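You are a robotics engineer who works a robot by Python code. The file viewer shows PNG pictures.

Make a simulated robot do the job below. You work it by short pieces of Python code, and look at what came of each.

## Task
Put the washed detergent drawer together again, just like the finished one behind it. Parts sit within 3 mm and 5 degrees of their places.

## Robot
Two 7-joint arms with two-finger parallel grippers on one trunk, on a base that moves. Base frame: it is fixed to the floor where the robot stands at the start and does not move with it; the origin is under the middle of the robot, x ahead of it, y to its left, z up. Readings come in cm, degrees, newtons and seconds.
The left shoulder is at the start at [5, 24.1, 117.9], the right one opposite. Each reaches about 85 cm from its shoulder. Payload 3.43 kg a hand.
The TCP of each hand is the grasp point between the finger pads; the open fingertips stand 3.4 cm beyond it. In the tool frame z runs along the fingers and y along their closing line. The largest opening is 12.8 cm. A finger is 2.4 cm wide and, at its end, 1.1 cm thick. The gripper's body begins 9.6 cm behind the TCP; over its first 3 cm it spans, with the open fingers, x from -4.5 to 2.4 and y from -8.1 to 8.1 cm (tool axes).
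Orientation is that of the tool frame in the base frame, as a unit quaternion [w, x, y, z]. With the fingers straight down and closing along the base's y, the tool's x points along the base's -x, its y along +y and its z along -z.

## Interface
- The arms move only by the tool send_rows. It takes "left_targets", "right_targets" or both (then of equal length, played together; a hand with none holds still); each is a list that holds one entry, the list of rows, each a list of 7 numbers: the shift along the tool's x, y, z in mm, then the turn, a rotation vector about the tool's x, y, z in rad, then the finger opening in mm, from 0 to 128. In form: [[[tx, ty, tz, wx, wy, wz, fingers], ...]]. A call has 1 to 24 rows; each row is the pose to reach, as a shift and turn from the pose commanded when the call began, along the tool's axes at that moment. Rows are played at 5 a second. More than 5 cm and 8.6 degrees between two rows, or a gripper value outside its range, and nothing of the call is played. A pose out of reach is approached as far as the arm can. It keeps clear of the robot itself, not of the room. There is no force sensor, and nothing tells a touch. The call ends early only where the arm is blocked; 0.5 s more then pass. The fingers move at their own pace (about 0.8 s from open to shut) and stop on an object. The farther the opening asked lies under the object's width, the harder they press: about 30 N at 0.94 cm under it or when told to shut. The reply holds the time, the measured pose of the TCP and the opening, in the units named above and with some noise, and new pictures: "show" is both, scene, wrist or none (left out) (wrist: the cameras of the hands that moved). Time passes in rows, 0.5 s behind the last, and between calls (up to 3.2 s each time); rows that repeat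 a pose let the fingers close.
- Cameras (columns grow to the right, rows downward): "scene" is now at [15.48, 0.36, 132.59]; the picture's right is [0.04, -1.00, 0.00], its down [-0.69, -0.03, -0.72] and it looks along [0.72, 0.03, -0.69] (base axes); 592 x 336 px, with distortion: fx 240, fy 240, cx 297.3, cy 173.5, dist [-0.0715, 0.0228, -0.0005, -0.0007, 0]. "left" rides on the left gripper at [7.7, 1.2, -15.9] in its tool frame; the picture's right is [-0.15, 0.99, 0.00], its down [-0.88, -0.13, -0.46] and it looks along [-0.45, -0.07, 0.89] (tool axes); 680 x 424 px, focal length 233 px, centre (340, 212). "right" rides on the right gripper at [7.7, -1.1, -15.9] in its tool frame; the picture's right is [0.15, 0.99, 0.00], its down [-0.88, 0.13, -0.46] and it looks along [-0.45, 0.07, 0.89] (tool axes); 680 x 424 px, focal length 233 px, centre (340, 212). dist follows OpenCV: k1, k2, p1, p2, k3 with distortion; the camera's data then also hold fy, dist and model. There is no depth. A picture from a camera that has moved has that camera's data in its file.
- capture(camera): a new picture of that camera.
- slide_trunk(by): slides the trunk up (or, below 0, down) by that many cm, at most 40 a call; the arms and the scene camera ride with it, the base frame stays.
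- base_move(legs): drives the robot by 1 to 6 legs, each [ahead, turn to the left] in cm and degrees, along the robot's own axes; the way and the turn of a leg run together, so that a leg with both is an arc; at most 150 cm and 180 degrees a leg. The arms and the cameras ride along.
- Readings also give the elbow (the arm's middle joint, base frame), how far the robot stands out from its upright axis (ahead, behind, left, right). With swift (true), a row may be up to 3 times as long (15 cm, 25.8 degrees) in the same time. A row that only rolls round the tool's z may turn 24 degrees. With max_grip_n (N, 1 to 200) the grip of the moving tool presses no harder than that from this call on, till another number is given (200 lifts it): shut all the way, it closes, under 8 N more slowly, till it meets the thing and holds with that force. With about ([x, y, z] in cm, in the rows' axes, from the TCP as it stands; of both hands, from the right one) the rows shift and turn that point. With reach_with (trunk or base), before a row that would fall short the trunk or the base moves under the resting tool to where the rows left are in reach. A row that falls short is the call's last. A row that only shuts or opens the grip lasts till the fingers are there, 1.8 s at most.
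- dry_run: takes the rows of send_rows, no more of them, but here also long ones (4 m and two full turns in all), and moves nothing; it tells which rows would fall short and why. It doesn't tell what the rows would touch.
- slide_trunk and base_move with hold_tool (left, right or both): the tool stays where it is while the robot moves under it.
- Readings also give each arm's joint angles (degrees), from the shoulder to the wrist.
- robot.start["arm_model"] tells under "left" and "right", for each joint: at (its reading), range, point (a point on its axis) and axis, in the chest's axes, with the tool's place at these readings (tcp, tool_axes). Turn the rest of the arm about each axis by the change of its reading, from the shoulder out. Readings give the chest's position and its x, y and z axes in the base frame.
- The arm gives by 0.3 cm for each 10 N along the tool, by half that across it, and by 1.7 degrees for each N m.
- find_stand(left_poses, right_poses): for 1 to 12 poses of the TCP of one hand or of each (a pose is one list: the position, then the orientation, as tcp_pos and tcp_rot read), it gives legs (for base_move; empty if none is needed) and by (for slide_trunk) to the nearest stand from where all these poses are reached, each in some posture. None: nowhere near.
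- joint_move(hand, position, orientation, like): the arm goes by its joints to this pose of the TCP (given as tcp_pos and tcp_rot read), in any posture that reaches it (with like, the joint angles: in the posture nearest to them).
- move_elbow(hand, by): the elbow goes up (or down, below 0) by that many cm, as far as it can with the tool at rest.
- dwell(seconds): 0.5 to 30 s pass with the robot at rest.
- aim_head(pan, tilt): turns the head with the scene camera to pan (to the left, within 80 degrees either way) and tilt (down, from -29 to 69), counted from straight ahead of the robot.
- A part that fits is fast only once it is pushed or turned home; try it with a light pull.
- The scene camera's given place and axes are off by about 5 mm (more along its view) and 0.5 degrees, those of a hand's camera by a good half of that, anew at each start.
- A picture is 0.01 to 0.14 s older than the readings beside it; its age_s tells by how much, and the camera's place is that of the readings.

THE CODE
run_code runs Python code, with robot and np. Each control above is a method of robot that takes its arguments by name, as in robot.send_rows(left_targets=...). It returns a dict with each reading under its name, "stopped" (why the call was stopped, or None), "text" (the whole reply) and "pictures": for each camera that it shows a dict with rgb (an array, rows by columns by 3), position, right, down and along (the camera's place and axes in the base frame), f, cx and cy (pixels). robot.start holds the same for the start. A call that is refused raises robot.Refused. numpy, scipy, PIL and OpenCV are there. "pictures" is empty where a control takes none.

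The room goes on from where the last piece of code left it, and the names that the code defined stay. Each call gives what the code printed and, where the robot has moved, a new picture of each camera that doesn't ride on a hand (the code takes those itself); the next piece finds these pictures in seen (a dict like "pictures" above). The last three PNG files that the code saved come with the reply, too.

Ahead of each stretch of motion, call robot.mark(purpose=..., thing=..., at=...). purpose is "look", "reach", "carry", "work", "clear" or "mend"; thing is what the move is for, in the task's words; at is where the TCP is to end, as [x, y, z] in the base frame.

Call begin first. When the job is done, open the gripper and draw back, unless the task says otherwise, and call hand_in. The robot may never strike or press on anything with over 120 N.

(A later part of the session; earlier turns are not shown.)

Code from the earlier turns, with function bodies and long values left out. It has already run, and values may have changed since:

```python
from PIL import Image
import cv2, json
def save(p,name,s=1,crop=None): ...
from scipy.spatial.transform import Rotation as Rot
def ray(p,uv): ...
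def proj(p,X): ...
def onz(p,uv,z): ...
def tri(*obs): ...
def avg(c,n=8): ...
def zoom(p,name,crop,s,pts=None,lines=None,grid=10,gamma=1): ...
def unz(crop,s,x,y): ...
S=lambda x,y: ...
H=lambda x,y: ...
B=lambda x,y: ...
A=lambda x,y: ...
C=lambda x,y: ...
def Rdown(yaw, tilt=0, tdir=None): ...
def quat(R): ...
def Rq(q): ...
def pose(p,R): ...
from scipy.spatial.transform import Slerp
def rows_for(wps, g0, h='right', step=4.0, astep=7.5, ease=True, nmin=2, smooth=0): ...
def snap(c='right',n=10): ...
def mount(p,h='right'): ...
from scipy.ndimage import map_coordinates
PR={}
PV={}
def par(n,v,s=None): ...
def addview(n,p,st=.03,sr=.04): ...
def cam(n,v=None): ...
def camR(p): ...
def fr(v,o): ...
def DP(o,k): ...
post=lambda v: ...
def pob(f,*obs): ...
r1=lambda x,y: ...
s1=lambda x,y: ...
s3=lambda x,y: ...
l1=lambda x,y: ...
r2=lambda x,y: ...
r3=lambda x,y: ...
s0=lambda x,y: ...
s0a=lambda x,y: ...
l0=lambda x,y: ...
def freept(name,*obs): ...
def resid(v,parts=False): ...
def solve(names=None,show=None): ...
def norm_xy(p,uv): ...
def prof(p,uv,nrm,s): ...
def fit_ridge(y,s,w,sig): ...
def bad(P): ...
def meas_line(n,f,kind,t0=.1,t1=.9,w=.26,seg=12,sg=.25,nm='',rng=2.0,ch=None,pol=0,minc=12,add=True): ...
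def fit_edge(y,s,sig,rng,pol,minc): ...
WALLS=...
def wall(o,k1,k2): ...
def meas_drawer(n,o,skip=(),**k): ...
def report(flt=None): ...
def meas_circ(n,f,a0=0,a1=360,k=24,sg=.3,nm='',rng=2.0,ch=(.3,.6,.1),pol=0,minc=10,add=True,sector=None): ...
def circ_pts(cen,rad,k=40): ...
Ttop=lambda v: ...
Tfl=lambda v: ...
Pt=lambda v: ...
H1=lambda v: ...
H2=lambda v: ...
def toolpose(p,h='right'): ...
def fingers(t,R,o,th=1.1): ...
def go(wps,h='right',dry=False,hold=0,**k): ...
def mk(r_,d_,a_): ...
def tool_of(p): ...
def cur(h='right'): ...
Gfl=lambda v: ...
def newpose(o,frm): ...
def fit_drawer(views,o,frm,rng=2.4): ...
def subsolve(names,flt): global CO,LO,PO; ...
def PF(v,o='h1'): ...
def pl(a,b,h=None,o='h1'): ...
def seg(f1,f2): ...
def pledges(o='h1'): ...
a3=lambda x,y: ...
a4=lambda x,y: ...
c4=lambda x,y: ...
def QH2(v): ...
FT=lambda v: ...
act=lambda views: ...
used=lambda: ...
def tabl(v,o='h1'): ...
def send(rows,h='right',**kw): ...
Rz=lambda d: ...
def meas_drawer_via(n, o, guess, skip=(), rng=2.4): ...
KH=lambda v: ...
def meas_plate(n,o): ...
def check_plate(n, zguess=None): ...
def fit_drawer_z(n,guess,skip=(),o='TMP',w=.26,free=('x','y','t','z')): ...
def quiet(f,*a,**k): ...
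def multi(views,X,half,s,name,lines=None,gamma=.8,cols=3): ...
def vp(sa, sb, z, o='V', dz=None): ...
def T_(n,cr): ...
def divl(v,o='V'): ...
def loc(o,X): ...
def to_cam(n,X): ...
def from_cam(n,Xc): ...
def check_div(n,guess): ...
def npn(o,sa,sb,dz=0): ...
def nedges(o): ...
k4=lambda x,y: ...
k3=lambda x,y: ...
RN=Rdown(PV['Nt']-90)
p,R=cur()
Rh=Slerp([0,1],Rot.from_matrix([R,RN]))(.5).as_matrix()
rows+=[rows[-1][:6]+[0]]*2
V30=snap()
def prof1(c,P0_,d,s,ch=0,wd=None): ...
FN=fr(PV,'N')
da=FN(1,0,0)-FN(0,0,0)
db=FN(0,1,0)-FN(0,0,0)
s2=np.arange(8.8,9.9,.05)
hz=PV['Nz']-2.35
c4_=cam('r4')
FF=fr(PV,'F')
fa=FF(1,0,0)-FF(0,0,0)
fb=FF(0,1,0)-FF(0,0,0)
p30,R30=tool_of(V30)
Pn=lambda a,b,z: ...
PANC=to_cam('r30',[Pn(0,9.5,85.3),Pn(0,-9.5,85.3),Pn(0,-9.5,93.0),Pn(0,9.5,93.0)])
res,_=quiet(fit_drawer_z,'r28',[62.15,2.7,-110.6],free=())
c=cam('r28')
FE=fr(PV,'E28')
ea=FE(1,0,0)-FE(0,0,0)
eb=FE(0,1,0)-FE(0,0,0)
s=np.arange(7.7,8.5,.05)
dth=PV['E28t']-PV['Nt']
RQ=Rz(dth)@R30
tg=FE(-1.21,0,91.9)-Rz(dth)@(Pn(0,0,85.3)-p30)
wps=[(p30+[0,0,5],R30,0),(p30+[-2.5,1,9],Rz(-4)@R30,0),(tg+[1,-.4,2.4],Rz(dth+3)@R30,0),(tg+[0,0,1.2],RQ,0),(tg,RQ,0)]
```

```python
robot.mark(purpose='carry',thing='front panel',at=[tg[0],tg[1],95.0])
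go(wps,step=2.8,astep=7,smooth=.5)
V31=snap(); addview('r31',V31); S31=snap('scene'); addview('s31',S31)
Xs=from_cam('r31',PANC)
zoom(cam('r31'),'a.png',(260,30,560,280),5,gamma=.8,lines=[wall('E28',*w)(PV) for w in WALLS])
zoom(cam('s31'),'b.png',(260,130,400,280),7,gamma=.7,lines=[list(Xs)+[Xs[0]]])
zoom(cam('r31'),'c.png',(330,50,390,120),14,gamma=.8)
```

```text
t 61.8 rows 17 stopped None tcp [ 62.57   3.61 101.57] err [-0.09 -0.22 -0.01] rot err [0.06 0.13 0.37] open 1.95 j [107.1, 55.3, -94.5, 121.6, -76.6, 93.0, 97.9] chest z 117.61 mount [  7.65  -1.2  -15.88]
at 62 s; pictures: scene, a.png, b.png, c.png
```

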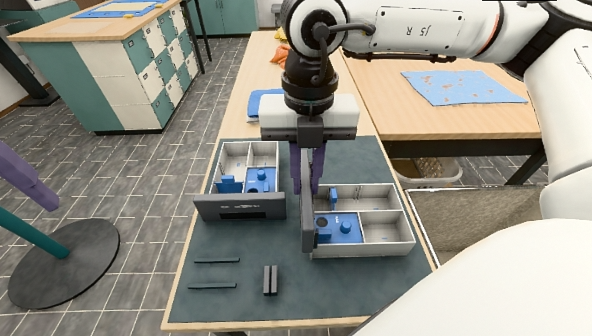

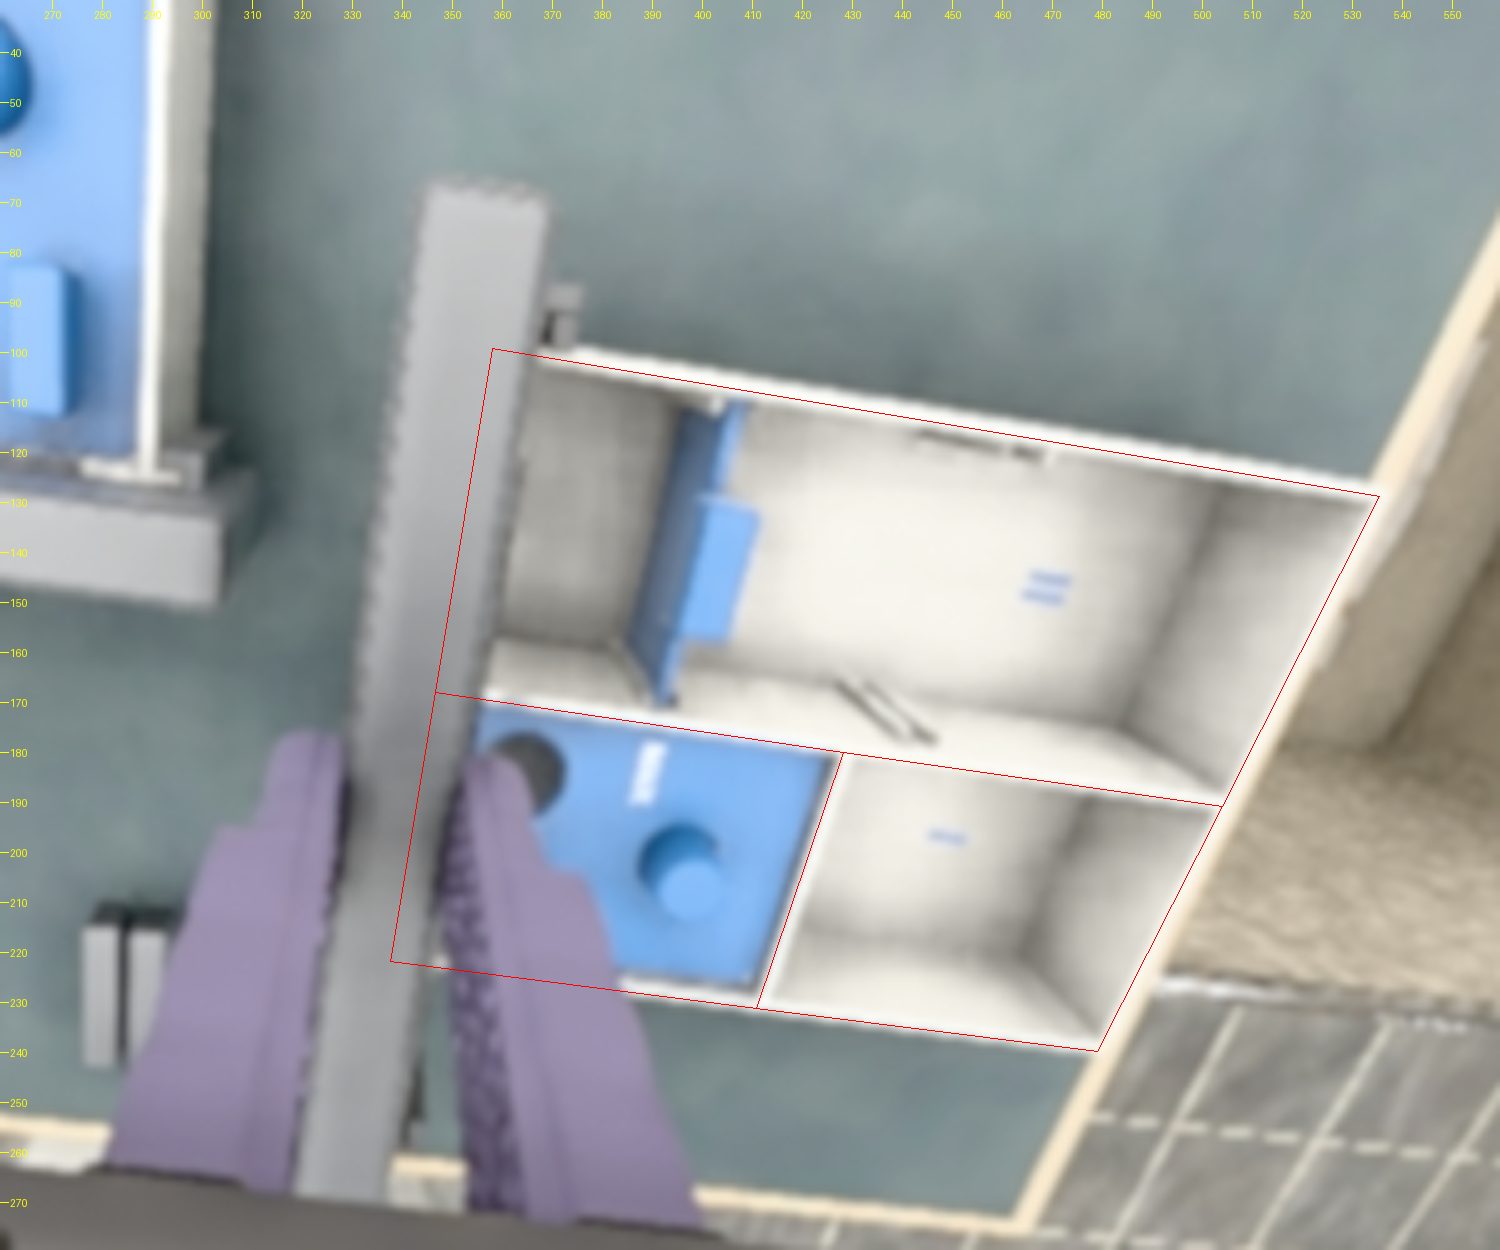

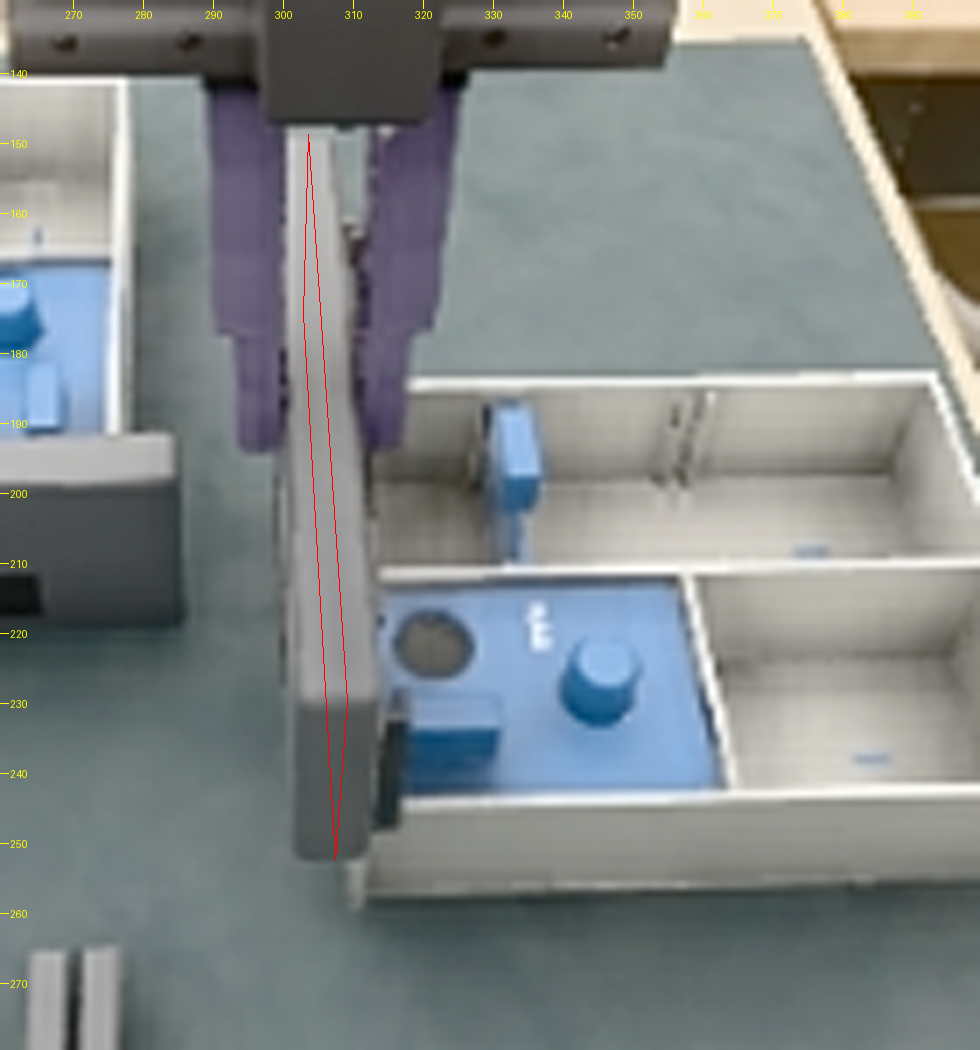

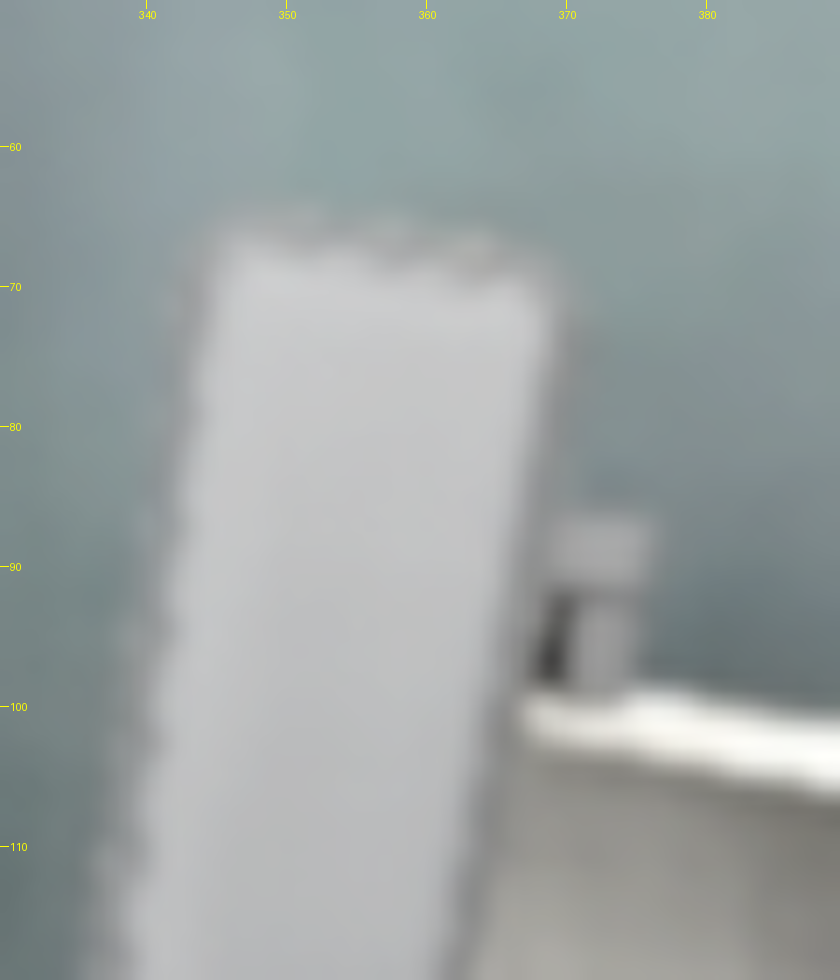

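```python
def check_pan(n,sn,guess):
    res,L_=quiet(fit_drawer_z,n,guess,skip=('frfm','fmfl','frcr'))
    res0,_=quiet(fit_drawer_z,n,guess,skip=('frfm','fmfl','frcr'),free=())
    for rr in (res0,res):
        for k,x in zip('xyt',rr): par('Dn'+k,x)
        Xs=from_cam(n,PANC); ab=np.array([loc('Dn',x) for x in Xs]); print('drawer',np.array(rr),'panel a,b,z',np.c_[ab,Xs[:,2]-rr[3]].ravel())
    F=fr(PV,'Dn'); c=Xs[:2].mean(0); e=F(-1.22,0,c[2])-c; turn=-np.degrees(np.arctan2(-(ab[0,0]-ab[1,0]),ab[0,1]-ab[1,1]))
    print('shift',e,'turn',turn)
    zoom(cam(n),'a.png',(300,30,600,280),5,gamma=.8,lines=L_)
    # head camera: the near end face against the drawer
    rs,Ls=quiet(fit_drawer_z,sn,guess,skip=('frfm','fmfl'),free=())
    for k,x in zip('xyt',rs): par('Dn'+k,x)
    F=fr(PV,'Dn'); ea=F(1,0,0)-F(0,0,0); s=np.arange(-2.8,1.21,.2); c=cam(sn); print('head: drawer',np.array(rs)); print(s)
    for dz in (.5,1.5,4,6.5): print(dz,prof1(c,F(0,-9.5,Xs[1,2]+dz),ea,s,ch=1,wd=np.array([0,0,.3])).round().astype(int))
    print('flange',prof1(c,F(0,-8.1,87),ea,s,ch=1,wd=np.array([0,0,.5])).round().astype(int))
    zb=Xs[1,2]; zoom(c,'b.png',(285,205,335,270),16,gamma=.7,lines=[[F(-2.22,-9.5,zb),F(-.22,-9.5,zb),F(-.22,-9.5,zb+7.7),F(-2.22,-9.5,zb+7.7),F(-2.22,-9.5,zb)],[F(0,-8.1,85.3),F(0,-8.1,90.7)]])
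    for k in 'xyt': PV.pop('Dn'+k); PR.pop('Dn'+k)
    return e,turn,res
e31=check_pan('r31','s31',[62.2,2.67,-110.7])
```

```text
drawer [  62.33    2.57 -110.97   90.71] panel a,b,z [-1.13  9.34  1.16 -0.93 -9.66  1.2  -0.93 -9.64  8.9  -1.13  9.36  8.86]
drawer [  62.31    2.55 -111.     90.67] panel a,b,z [-1.16  9.34  1.19 -0.95 -9.65  1.24 -0.95 -9.63  8.94 -1.16  9.36  8.89]
shift [0.2 0.1 0. ] turn -0.6355094158108632
head: drawer [  62.25    2.69 -110.85   90.71]
[-2.8 -2.6 -2.4 -2.2 -2.  -1.8 -1.6 -1.4 -1.2 -1.  -0.8 -0.6 -0.4 -0.2  0.   0.2  0.4  0.6  0.8  1.   1.2]
0.5 [ 88  88  90  90  81  56  51  51  51  51  52  51  50  57  79  92  95  97  99 102 104]
1.5 [ 86  86  86  86  75  55  53  54  54  54  53  53  51  54  58  60  63  77  99 105 108]
4 [82 81 80 78 74 56 54 55 55 55 54 53 52 56 41 23 24 37 43 43 44]
6.5 [ 70  69  66  74  70  55  55  56  55  55  53  53  53  59  59  28  30  67  97 101 104]
flange [92 92 92 91 88 85 83 80 77 74 71 67 71 88 97 76 62 65 69 70 73]
at 62 s; pictures: a.png, b.png
```

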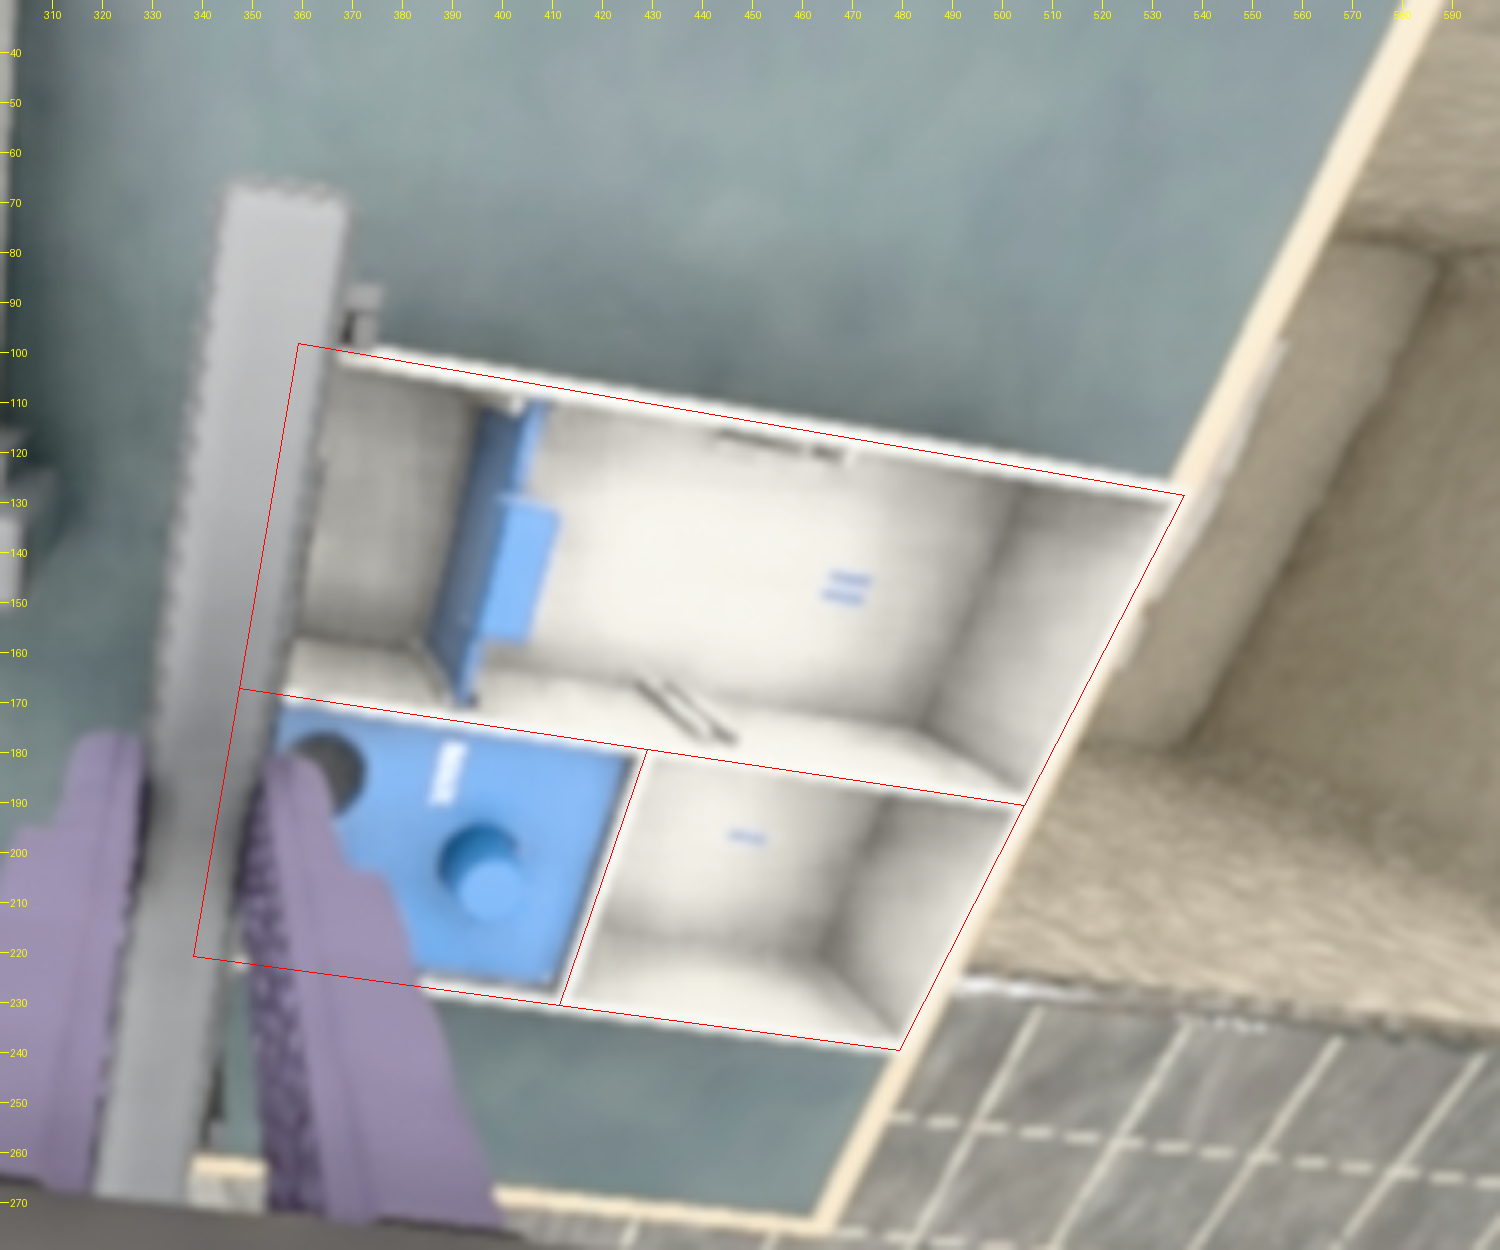

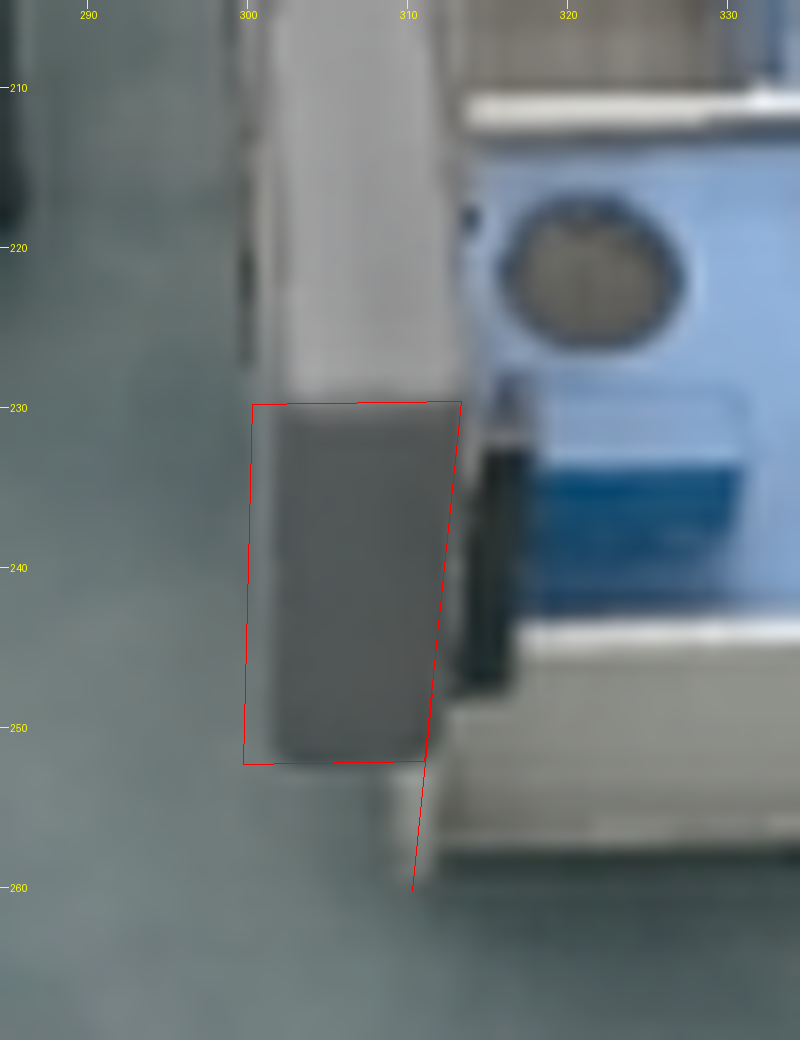

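```python
p,R=cur()
go([(p+[.17,.07,-.95],Rz(-.55)@R,0)],nmin=3)
V32=snap(); addview('r32',V32); S32=snap('scene'); addview('s32',S32)
e32=check_pan('r32','s32',[62.25,2.62,-110.85])
```

```text
t 62.6 rows 3 stopped None tcp [ 62.72   3.75 100.63] err [-0.02  0.07  0.01] rot err [-0.06 -0.11  0.12] open 1.95 j [106.0, 55.2, -95.1, 121.7, -77.9, 92.0, 98.5] chest z 117.61 mount [  7.65  -1.2  -15.88]
drawer [  62.38    2.56 -110.78   90.71] panel a,b,z [-1.2   9.4   0.24 -1.2  -9.6   0.25 -1.21 -9.59  7.95 -1.2   9.41  7.94]
drawer [  62.46    2.66 -110.65   90.87] panel a,b,z [-1.06  9.37  0.08 -1.11 -9.63  0.09 -1.11 -9.63  7.79 -1.06  9.37  7.78]
shift [0.17 0.08 0.  ] turn 0.14096685709516416
head: drawer [  62.25    2.69 -110.82   90.71]
[-2.8 -2.6 -2.4 -2.2 -2.  -1.8 -1.6 -1.4 -1.2 -1.  -0.8 -0.6 -0.4 -0.2  0.   0.2  0.4  0.6  0.8  1.   1.2]
0.5 [85 85 86 81 57 51 51 51 51 50 49 48 57 81 82 82 89 92 94 97 99]
1.5 [ 85  85  87  74  51  49  49  50  50  50  49  48  51  69  73  76  85 102 102 104 106]
4 [ 83  82  82  69  52  51  51  51  52  52  52  52  62  28  20  25  68 119 121 120 124]
6.5 [71 69 72 70 53 53 53 54 54 54 53 53 65 36 25 31 41 46 46 47 47]
flange [90 90 90 89 88 86 85 82 77 73 70 65 69 79 77 71 69 70 73 74 76]
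at 63 s; pictures: scene, a.png, b.png
```

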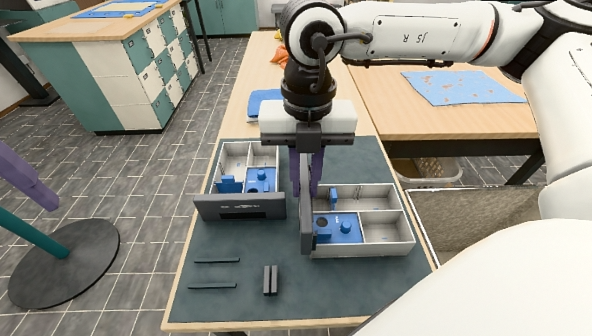

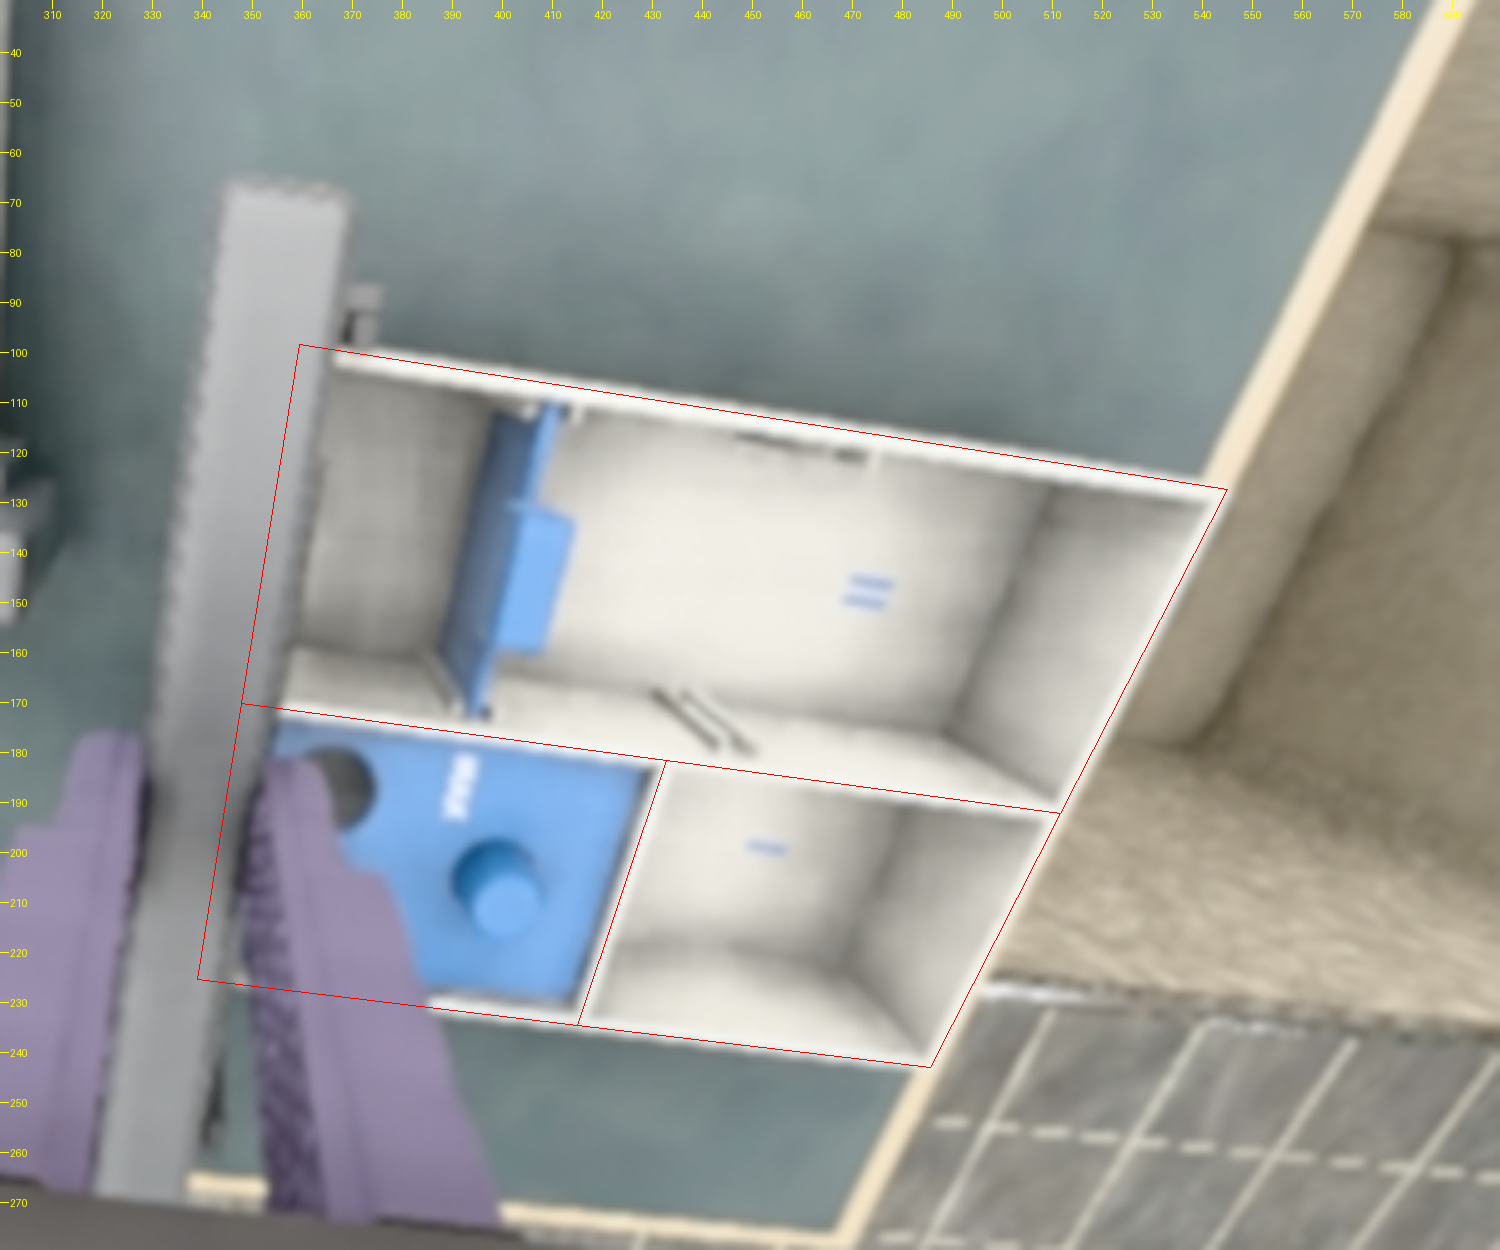

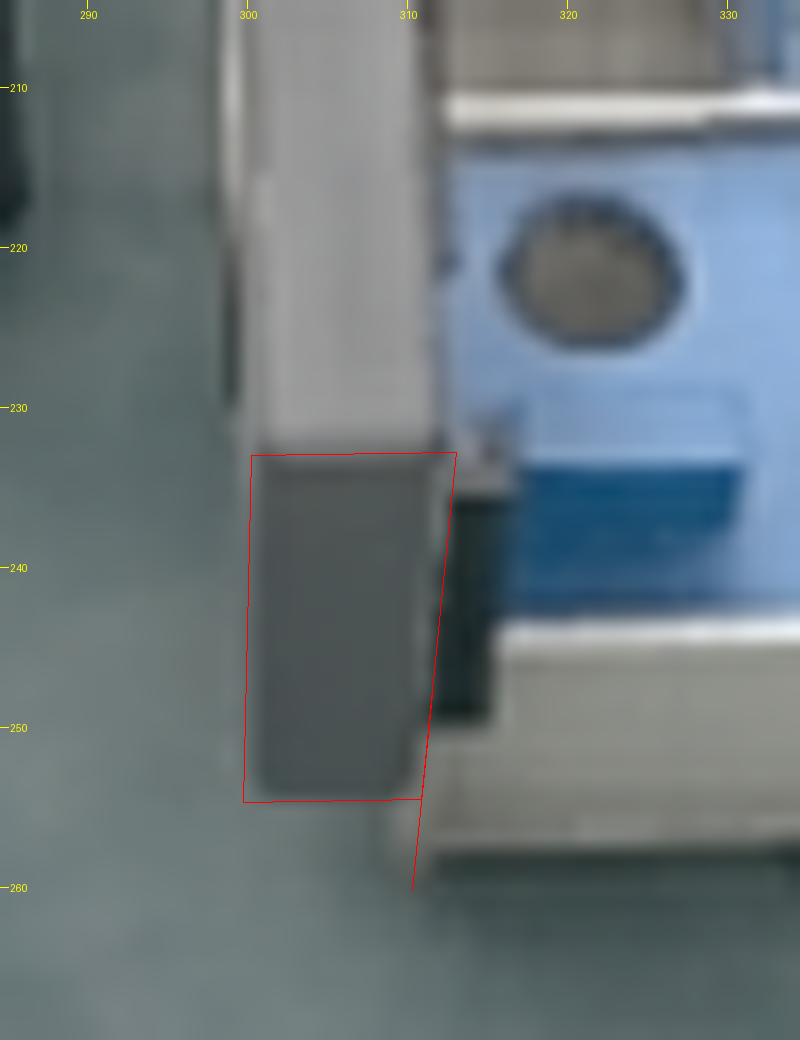

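```python
p,R=cur(); d=np.array([.10,-.03,0])
go([(p+d+[0,0,-.1],R,0),(p+d+[0,0,-1.3],R,0)],step=.3,ease=False)
V33=snap(); addview('r33',V33); S33=snap('scene'); addview('s33',S33)
e33=check_pan('r33','s33',[62.3,2.6,-110.8])
```

```text
t 63.9 rows 5 stopped None tcp [62.75  3.63 99.3 ] err [-0.07 -0.1  -0.03] rot err [ 0.05  0.05 -0.06] open 1.95 j [104.4, 55.3, -95.9, 122.1, -79.8, 90.6, 98.5] chest z 117.61 mount [  7.65  -1.2  -15.88]
drawer [  62.36    2.51 -111.02   90.71] panel a,b,z [-1.18  9.46 -1.1  -1.12 -9.54 -1.07 -1.12 -9.53  6.63 -1.18  9.47  6.6 ]
drawer [  62.4     2.57 -110.95   90.79] panel a,b,z [-1.1   9.44 -1.19 -1.07 -9.56 -1.16 -1.07 -9.55  6.54 -1.1   9.45  6.51]
shift [0.1  0.11 0.  ] turn -0.09672837887522408
head: drawer [  62.34    2.68 -111.05   90.71]
[-2.8 -2.6 -2.4 -2.2 -2.  -1.8 -1.6 -1.4 -1.2 -1.  -0.8 -0.6 -0.4 -0.2  0.   0.2  0.4  0.6  0.8  1.   1.2]
0.5 [82 80 80 77 64 53 51 50 49 49 45 45 64 82 72 65 65 70 73 73 70]
1.5 [79 78 78 73 54 46 47 47 46 45 45 43 48 66 69 69 73 81 87 90 93]
4 [ 79  77  76  75  54  48  48  48  46  46  45  45  44  32  18  16  34  93  96 101 104]
6.5 [73 72 71 69 53 50 50 50 49 48 47 48 54 35 18 19 29 45 47 49 51]
flange [82 80 80 79 71 58 54 53 52 51 49 46 48 68 83 70 61 60 62 66 68]
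at 64 s; pictures: scene, a.png, b.png
```

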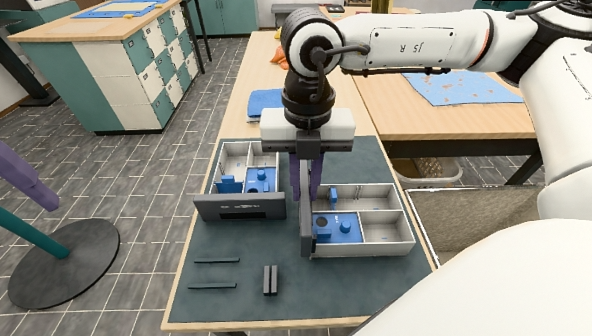

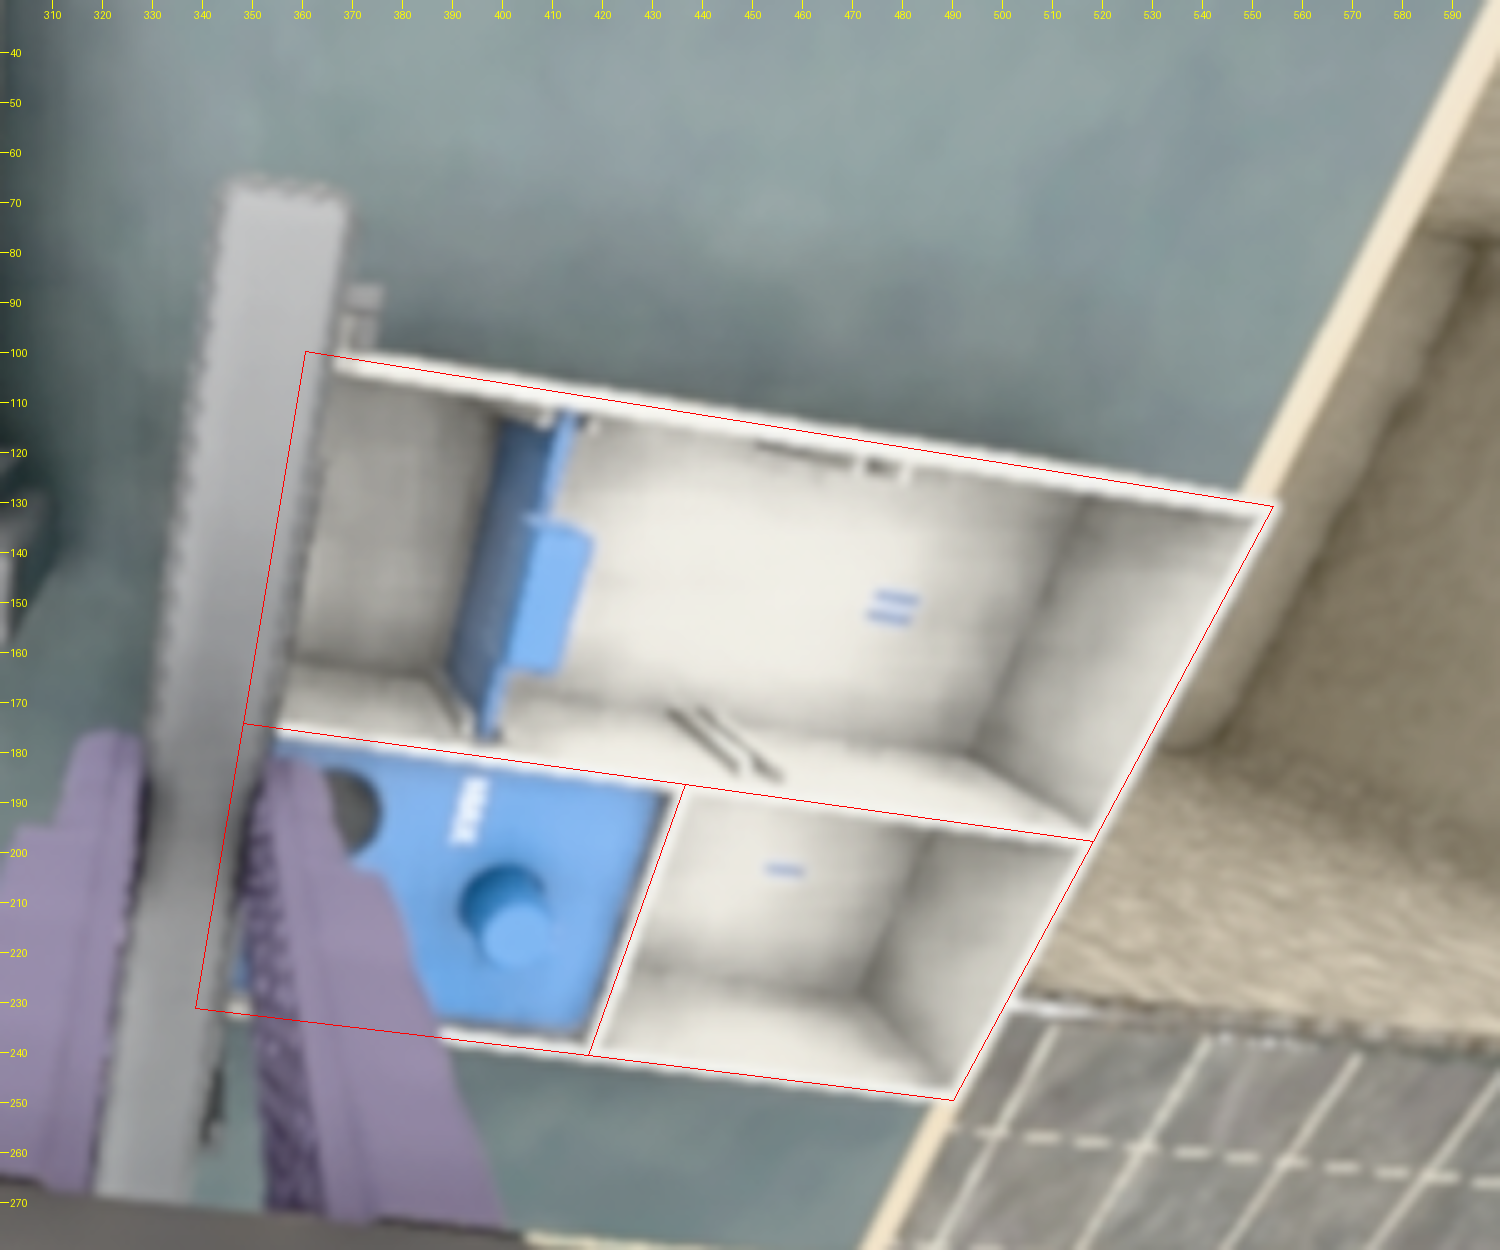

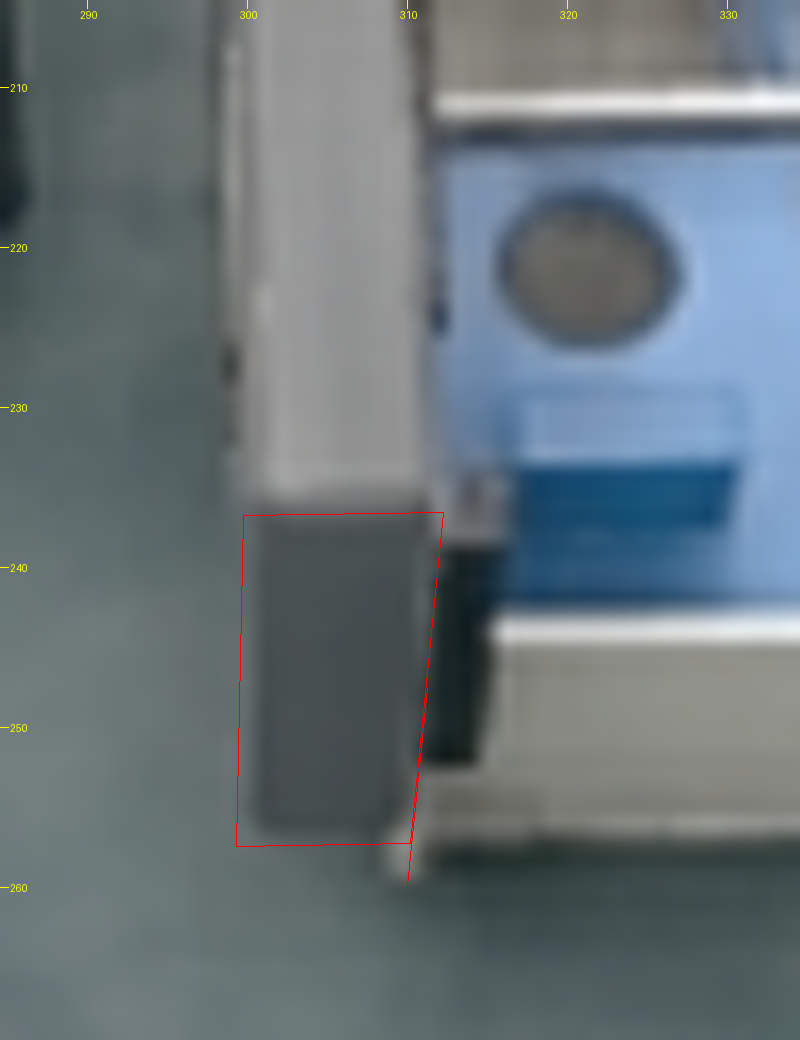

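```python
p,R=cur()
robot.mark(purpose='work',thing='front panel',at=[p[0],p[1],95.0])
go([([p[0]+.03,p[1]+.02,94.45],R,0)],step=.65)
V34=snap(); addview('r34',V34); S34=snap('scene'); addview('s34',S34)
e34=check_pan('r34','s34',[62.3,2.6,-110.9])
```

```text
t 66.0 rows 9 stopped None tcp [63.    3.72 95.1 ] err [0.22 0.07 0.65] rot err [-0.24  0.03 -0.06] open 1.95 j [99.9, 55.1, -99.5, 122.5, -85.8, 85.9, 98.9] chest z 117.54 mount [  7.65  -1.2  -15.88]
drawer [  62.48    2.45 -111.16   90.71] panel a,b,z [-1.35  9.53 -5.3  -1.27 -9.47 -5.28 -1.3  -9.47  2.42 -1.38  9.53  2.4 ]
drawer [  62.6     2.59 -111.05   90.88] panel a,b,z [-1.16  9.47 -5.47 -1.11 -9.53 -5.45 -1.14 -9.52  2.25 -1.19  9.48  2.23]
shift [0.06 0.07 0.  ] turn -0.13394341552204544
head: drawer [  62.35    2.67 -111.1    90.71]
[-2.8 -2.6 -2.4 -2.2 -2.  -1.8 -1.6 -1.4 -1.2 -1.  -0.8 -0.6 -0.4 -0.2  0.   0.2  0.4  0.6  0.8  1.   1.2]
0.5 [74 71 69 64 38 28 28 28 27 28 28 29 33 38 41 43 41 38 40 42 43]
1.5 [70 67 65 56 32 30 31 31 31 31 31 31 30 32 34 34 32 31 31 33 34]
4 [66 64 65 64 44 42 42 42 42 41 41 40 36 22 13 14 19 29 30 30 30]
6.5 [66 65 69 69 49 46 47 46 45 46 45 47 43 27 18 16 43 76 78 86 92]
flange [65 65 65 71 47 43 43 43 43 42 41 41 41 37 24 15 16 25 51 53 55]
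at 66 s; pictures: scene, a.png, b.png
```

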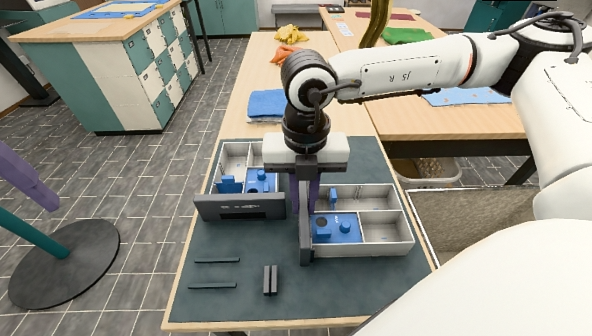

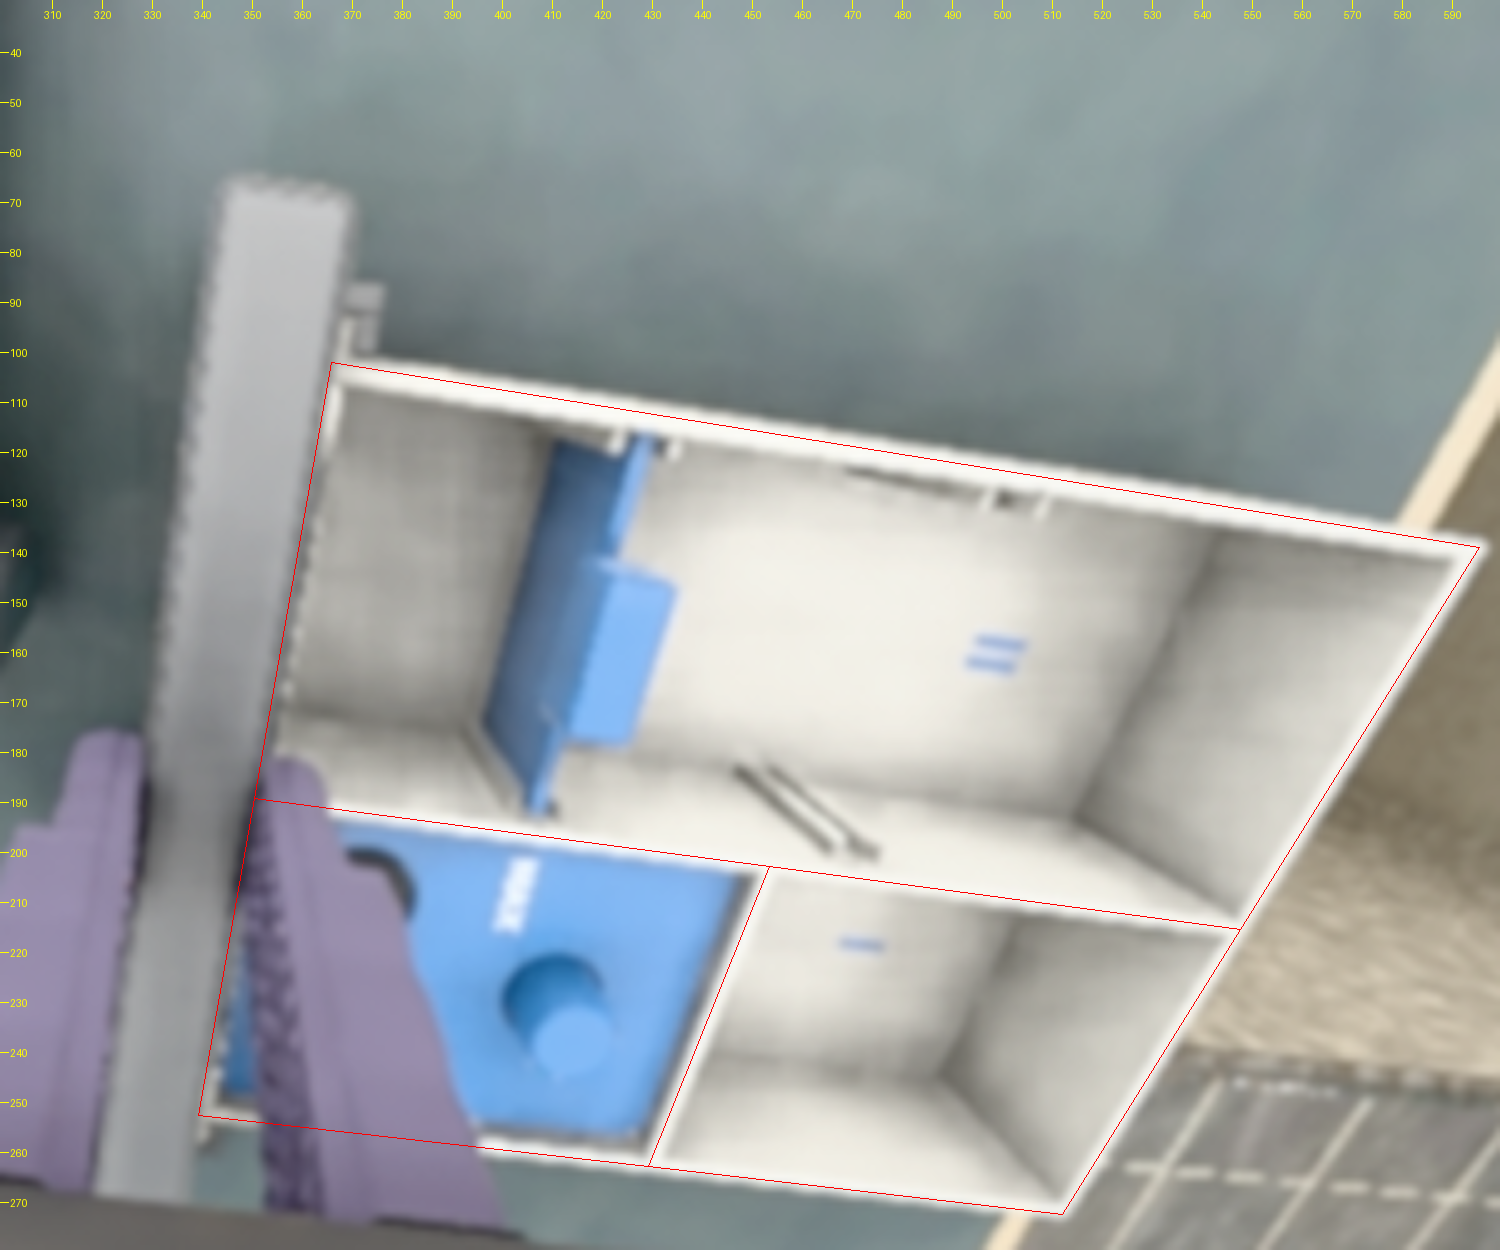

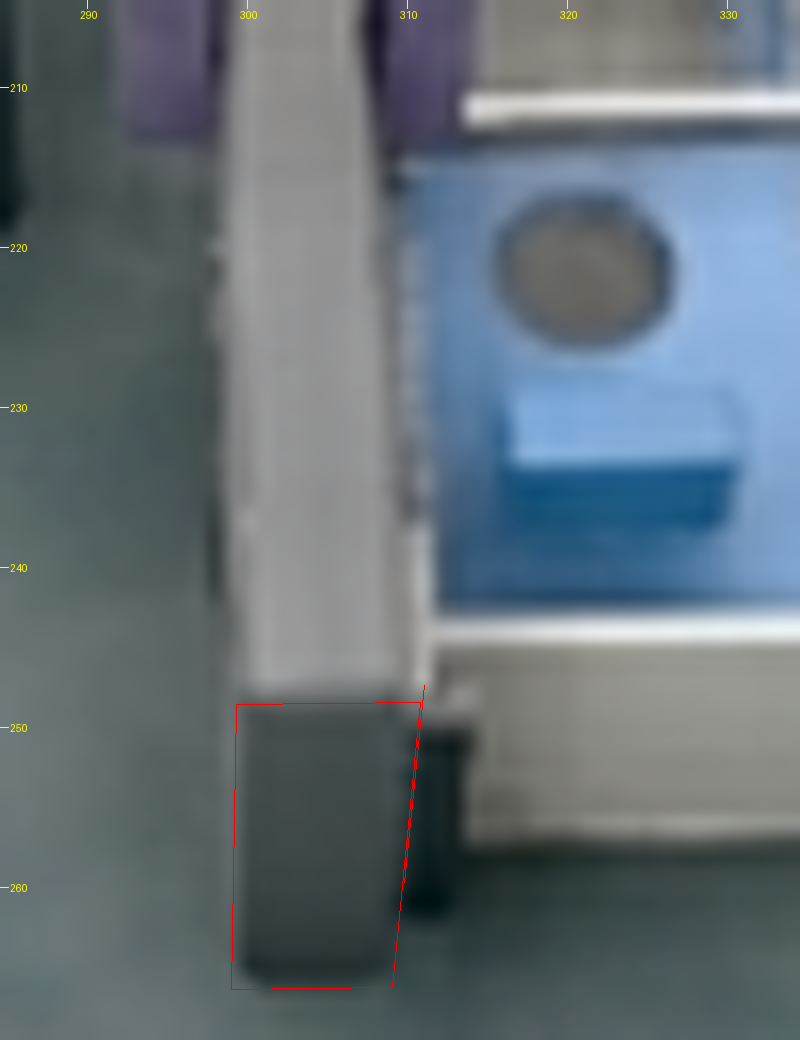

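```python
p,R=cur()
go([(p+[0,0,-.4],R,0)],nmin=2,ease=False)
V35=snap(); addview('r35',V35); S35=snap('scene'); addview('s35',S35)
for n in ['r34','r35']:
    res,L_=quiet(fit_drawer_z,n,[62.5,2.55,-111.1],skip=('frfm','fmfl','frcr')); print(n,np.array(res),from_cam(n,PANC)[:,2]-res[3])
d=np.clip(128+2*(V35['f32']-V34['f32']),0,255).astype(np.uint8); Image.fromarray(cv2.resize(d[30:280,280:620],None,fx=3,fy=3,interpolation=cv2.INTER_CUBIC)).save('a.png')
```

```text
t 66.6 rows 2 stopped None tcp [62.93  3.71 94.94] err [-0.07 -0.01  0.25] rot err [-0.07 -0.    0.03] open 1.95 j [99.8, 55.0, -99.4, 122.3, -85.8, 86.1, 98.8] chest z 117.53 mount [  7.65  -1.2  -15.88]
r34 [  62.61    2.59 -111.05   90.88] [-5.47 -5.46  2.24  2.23]
r35 [  62.5     2.56 -110.99   90.68] [-5.42 -5.41  2.29  2.28]
at 67 s; pictures: scene, a.png
```

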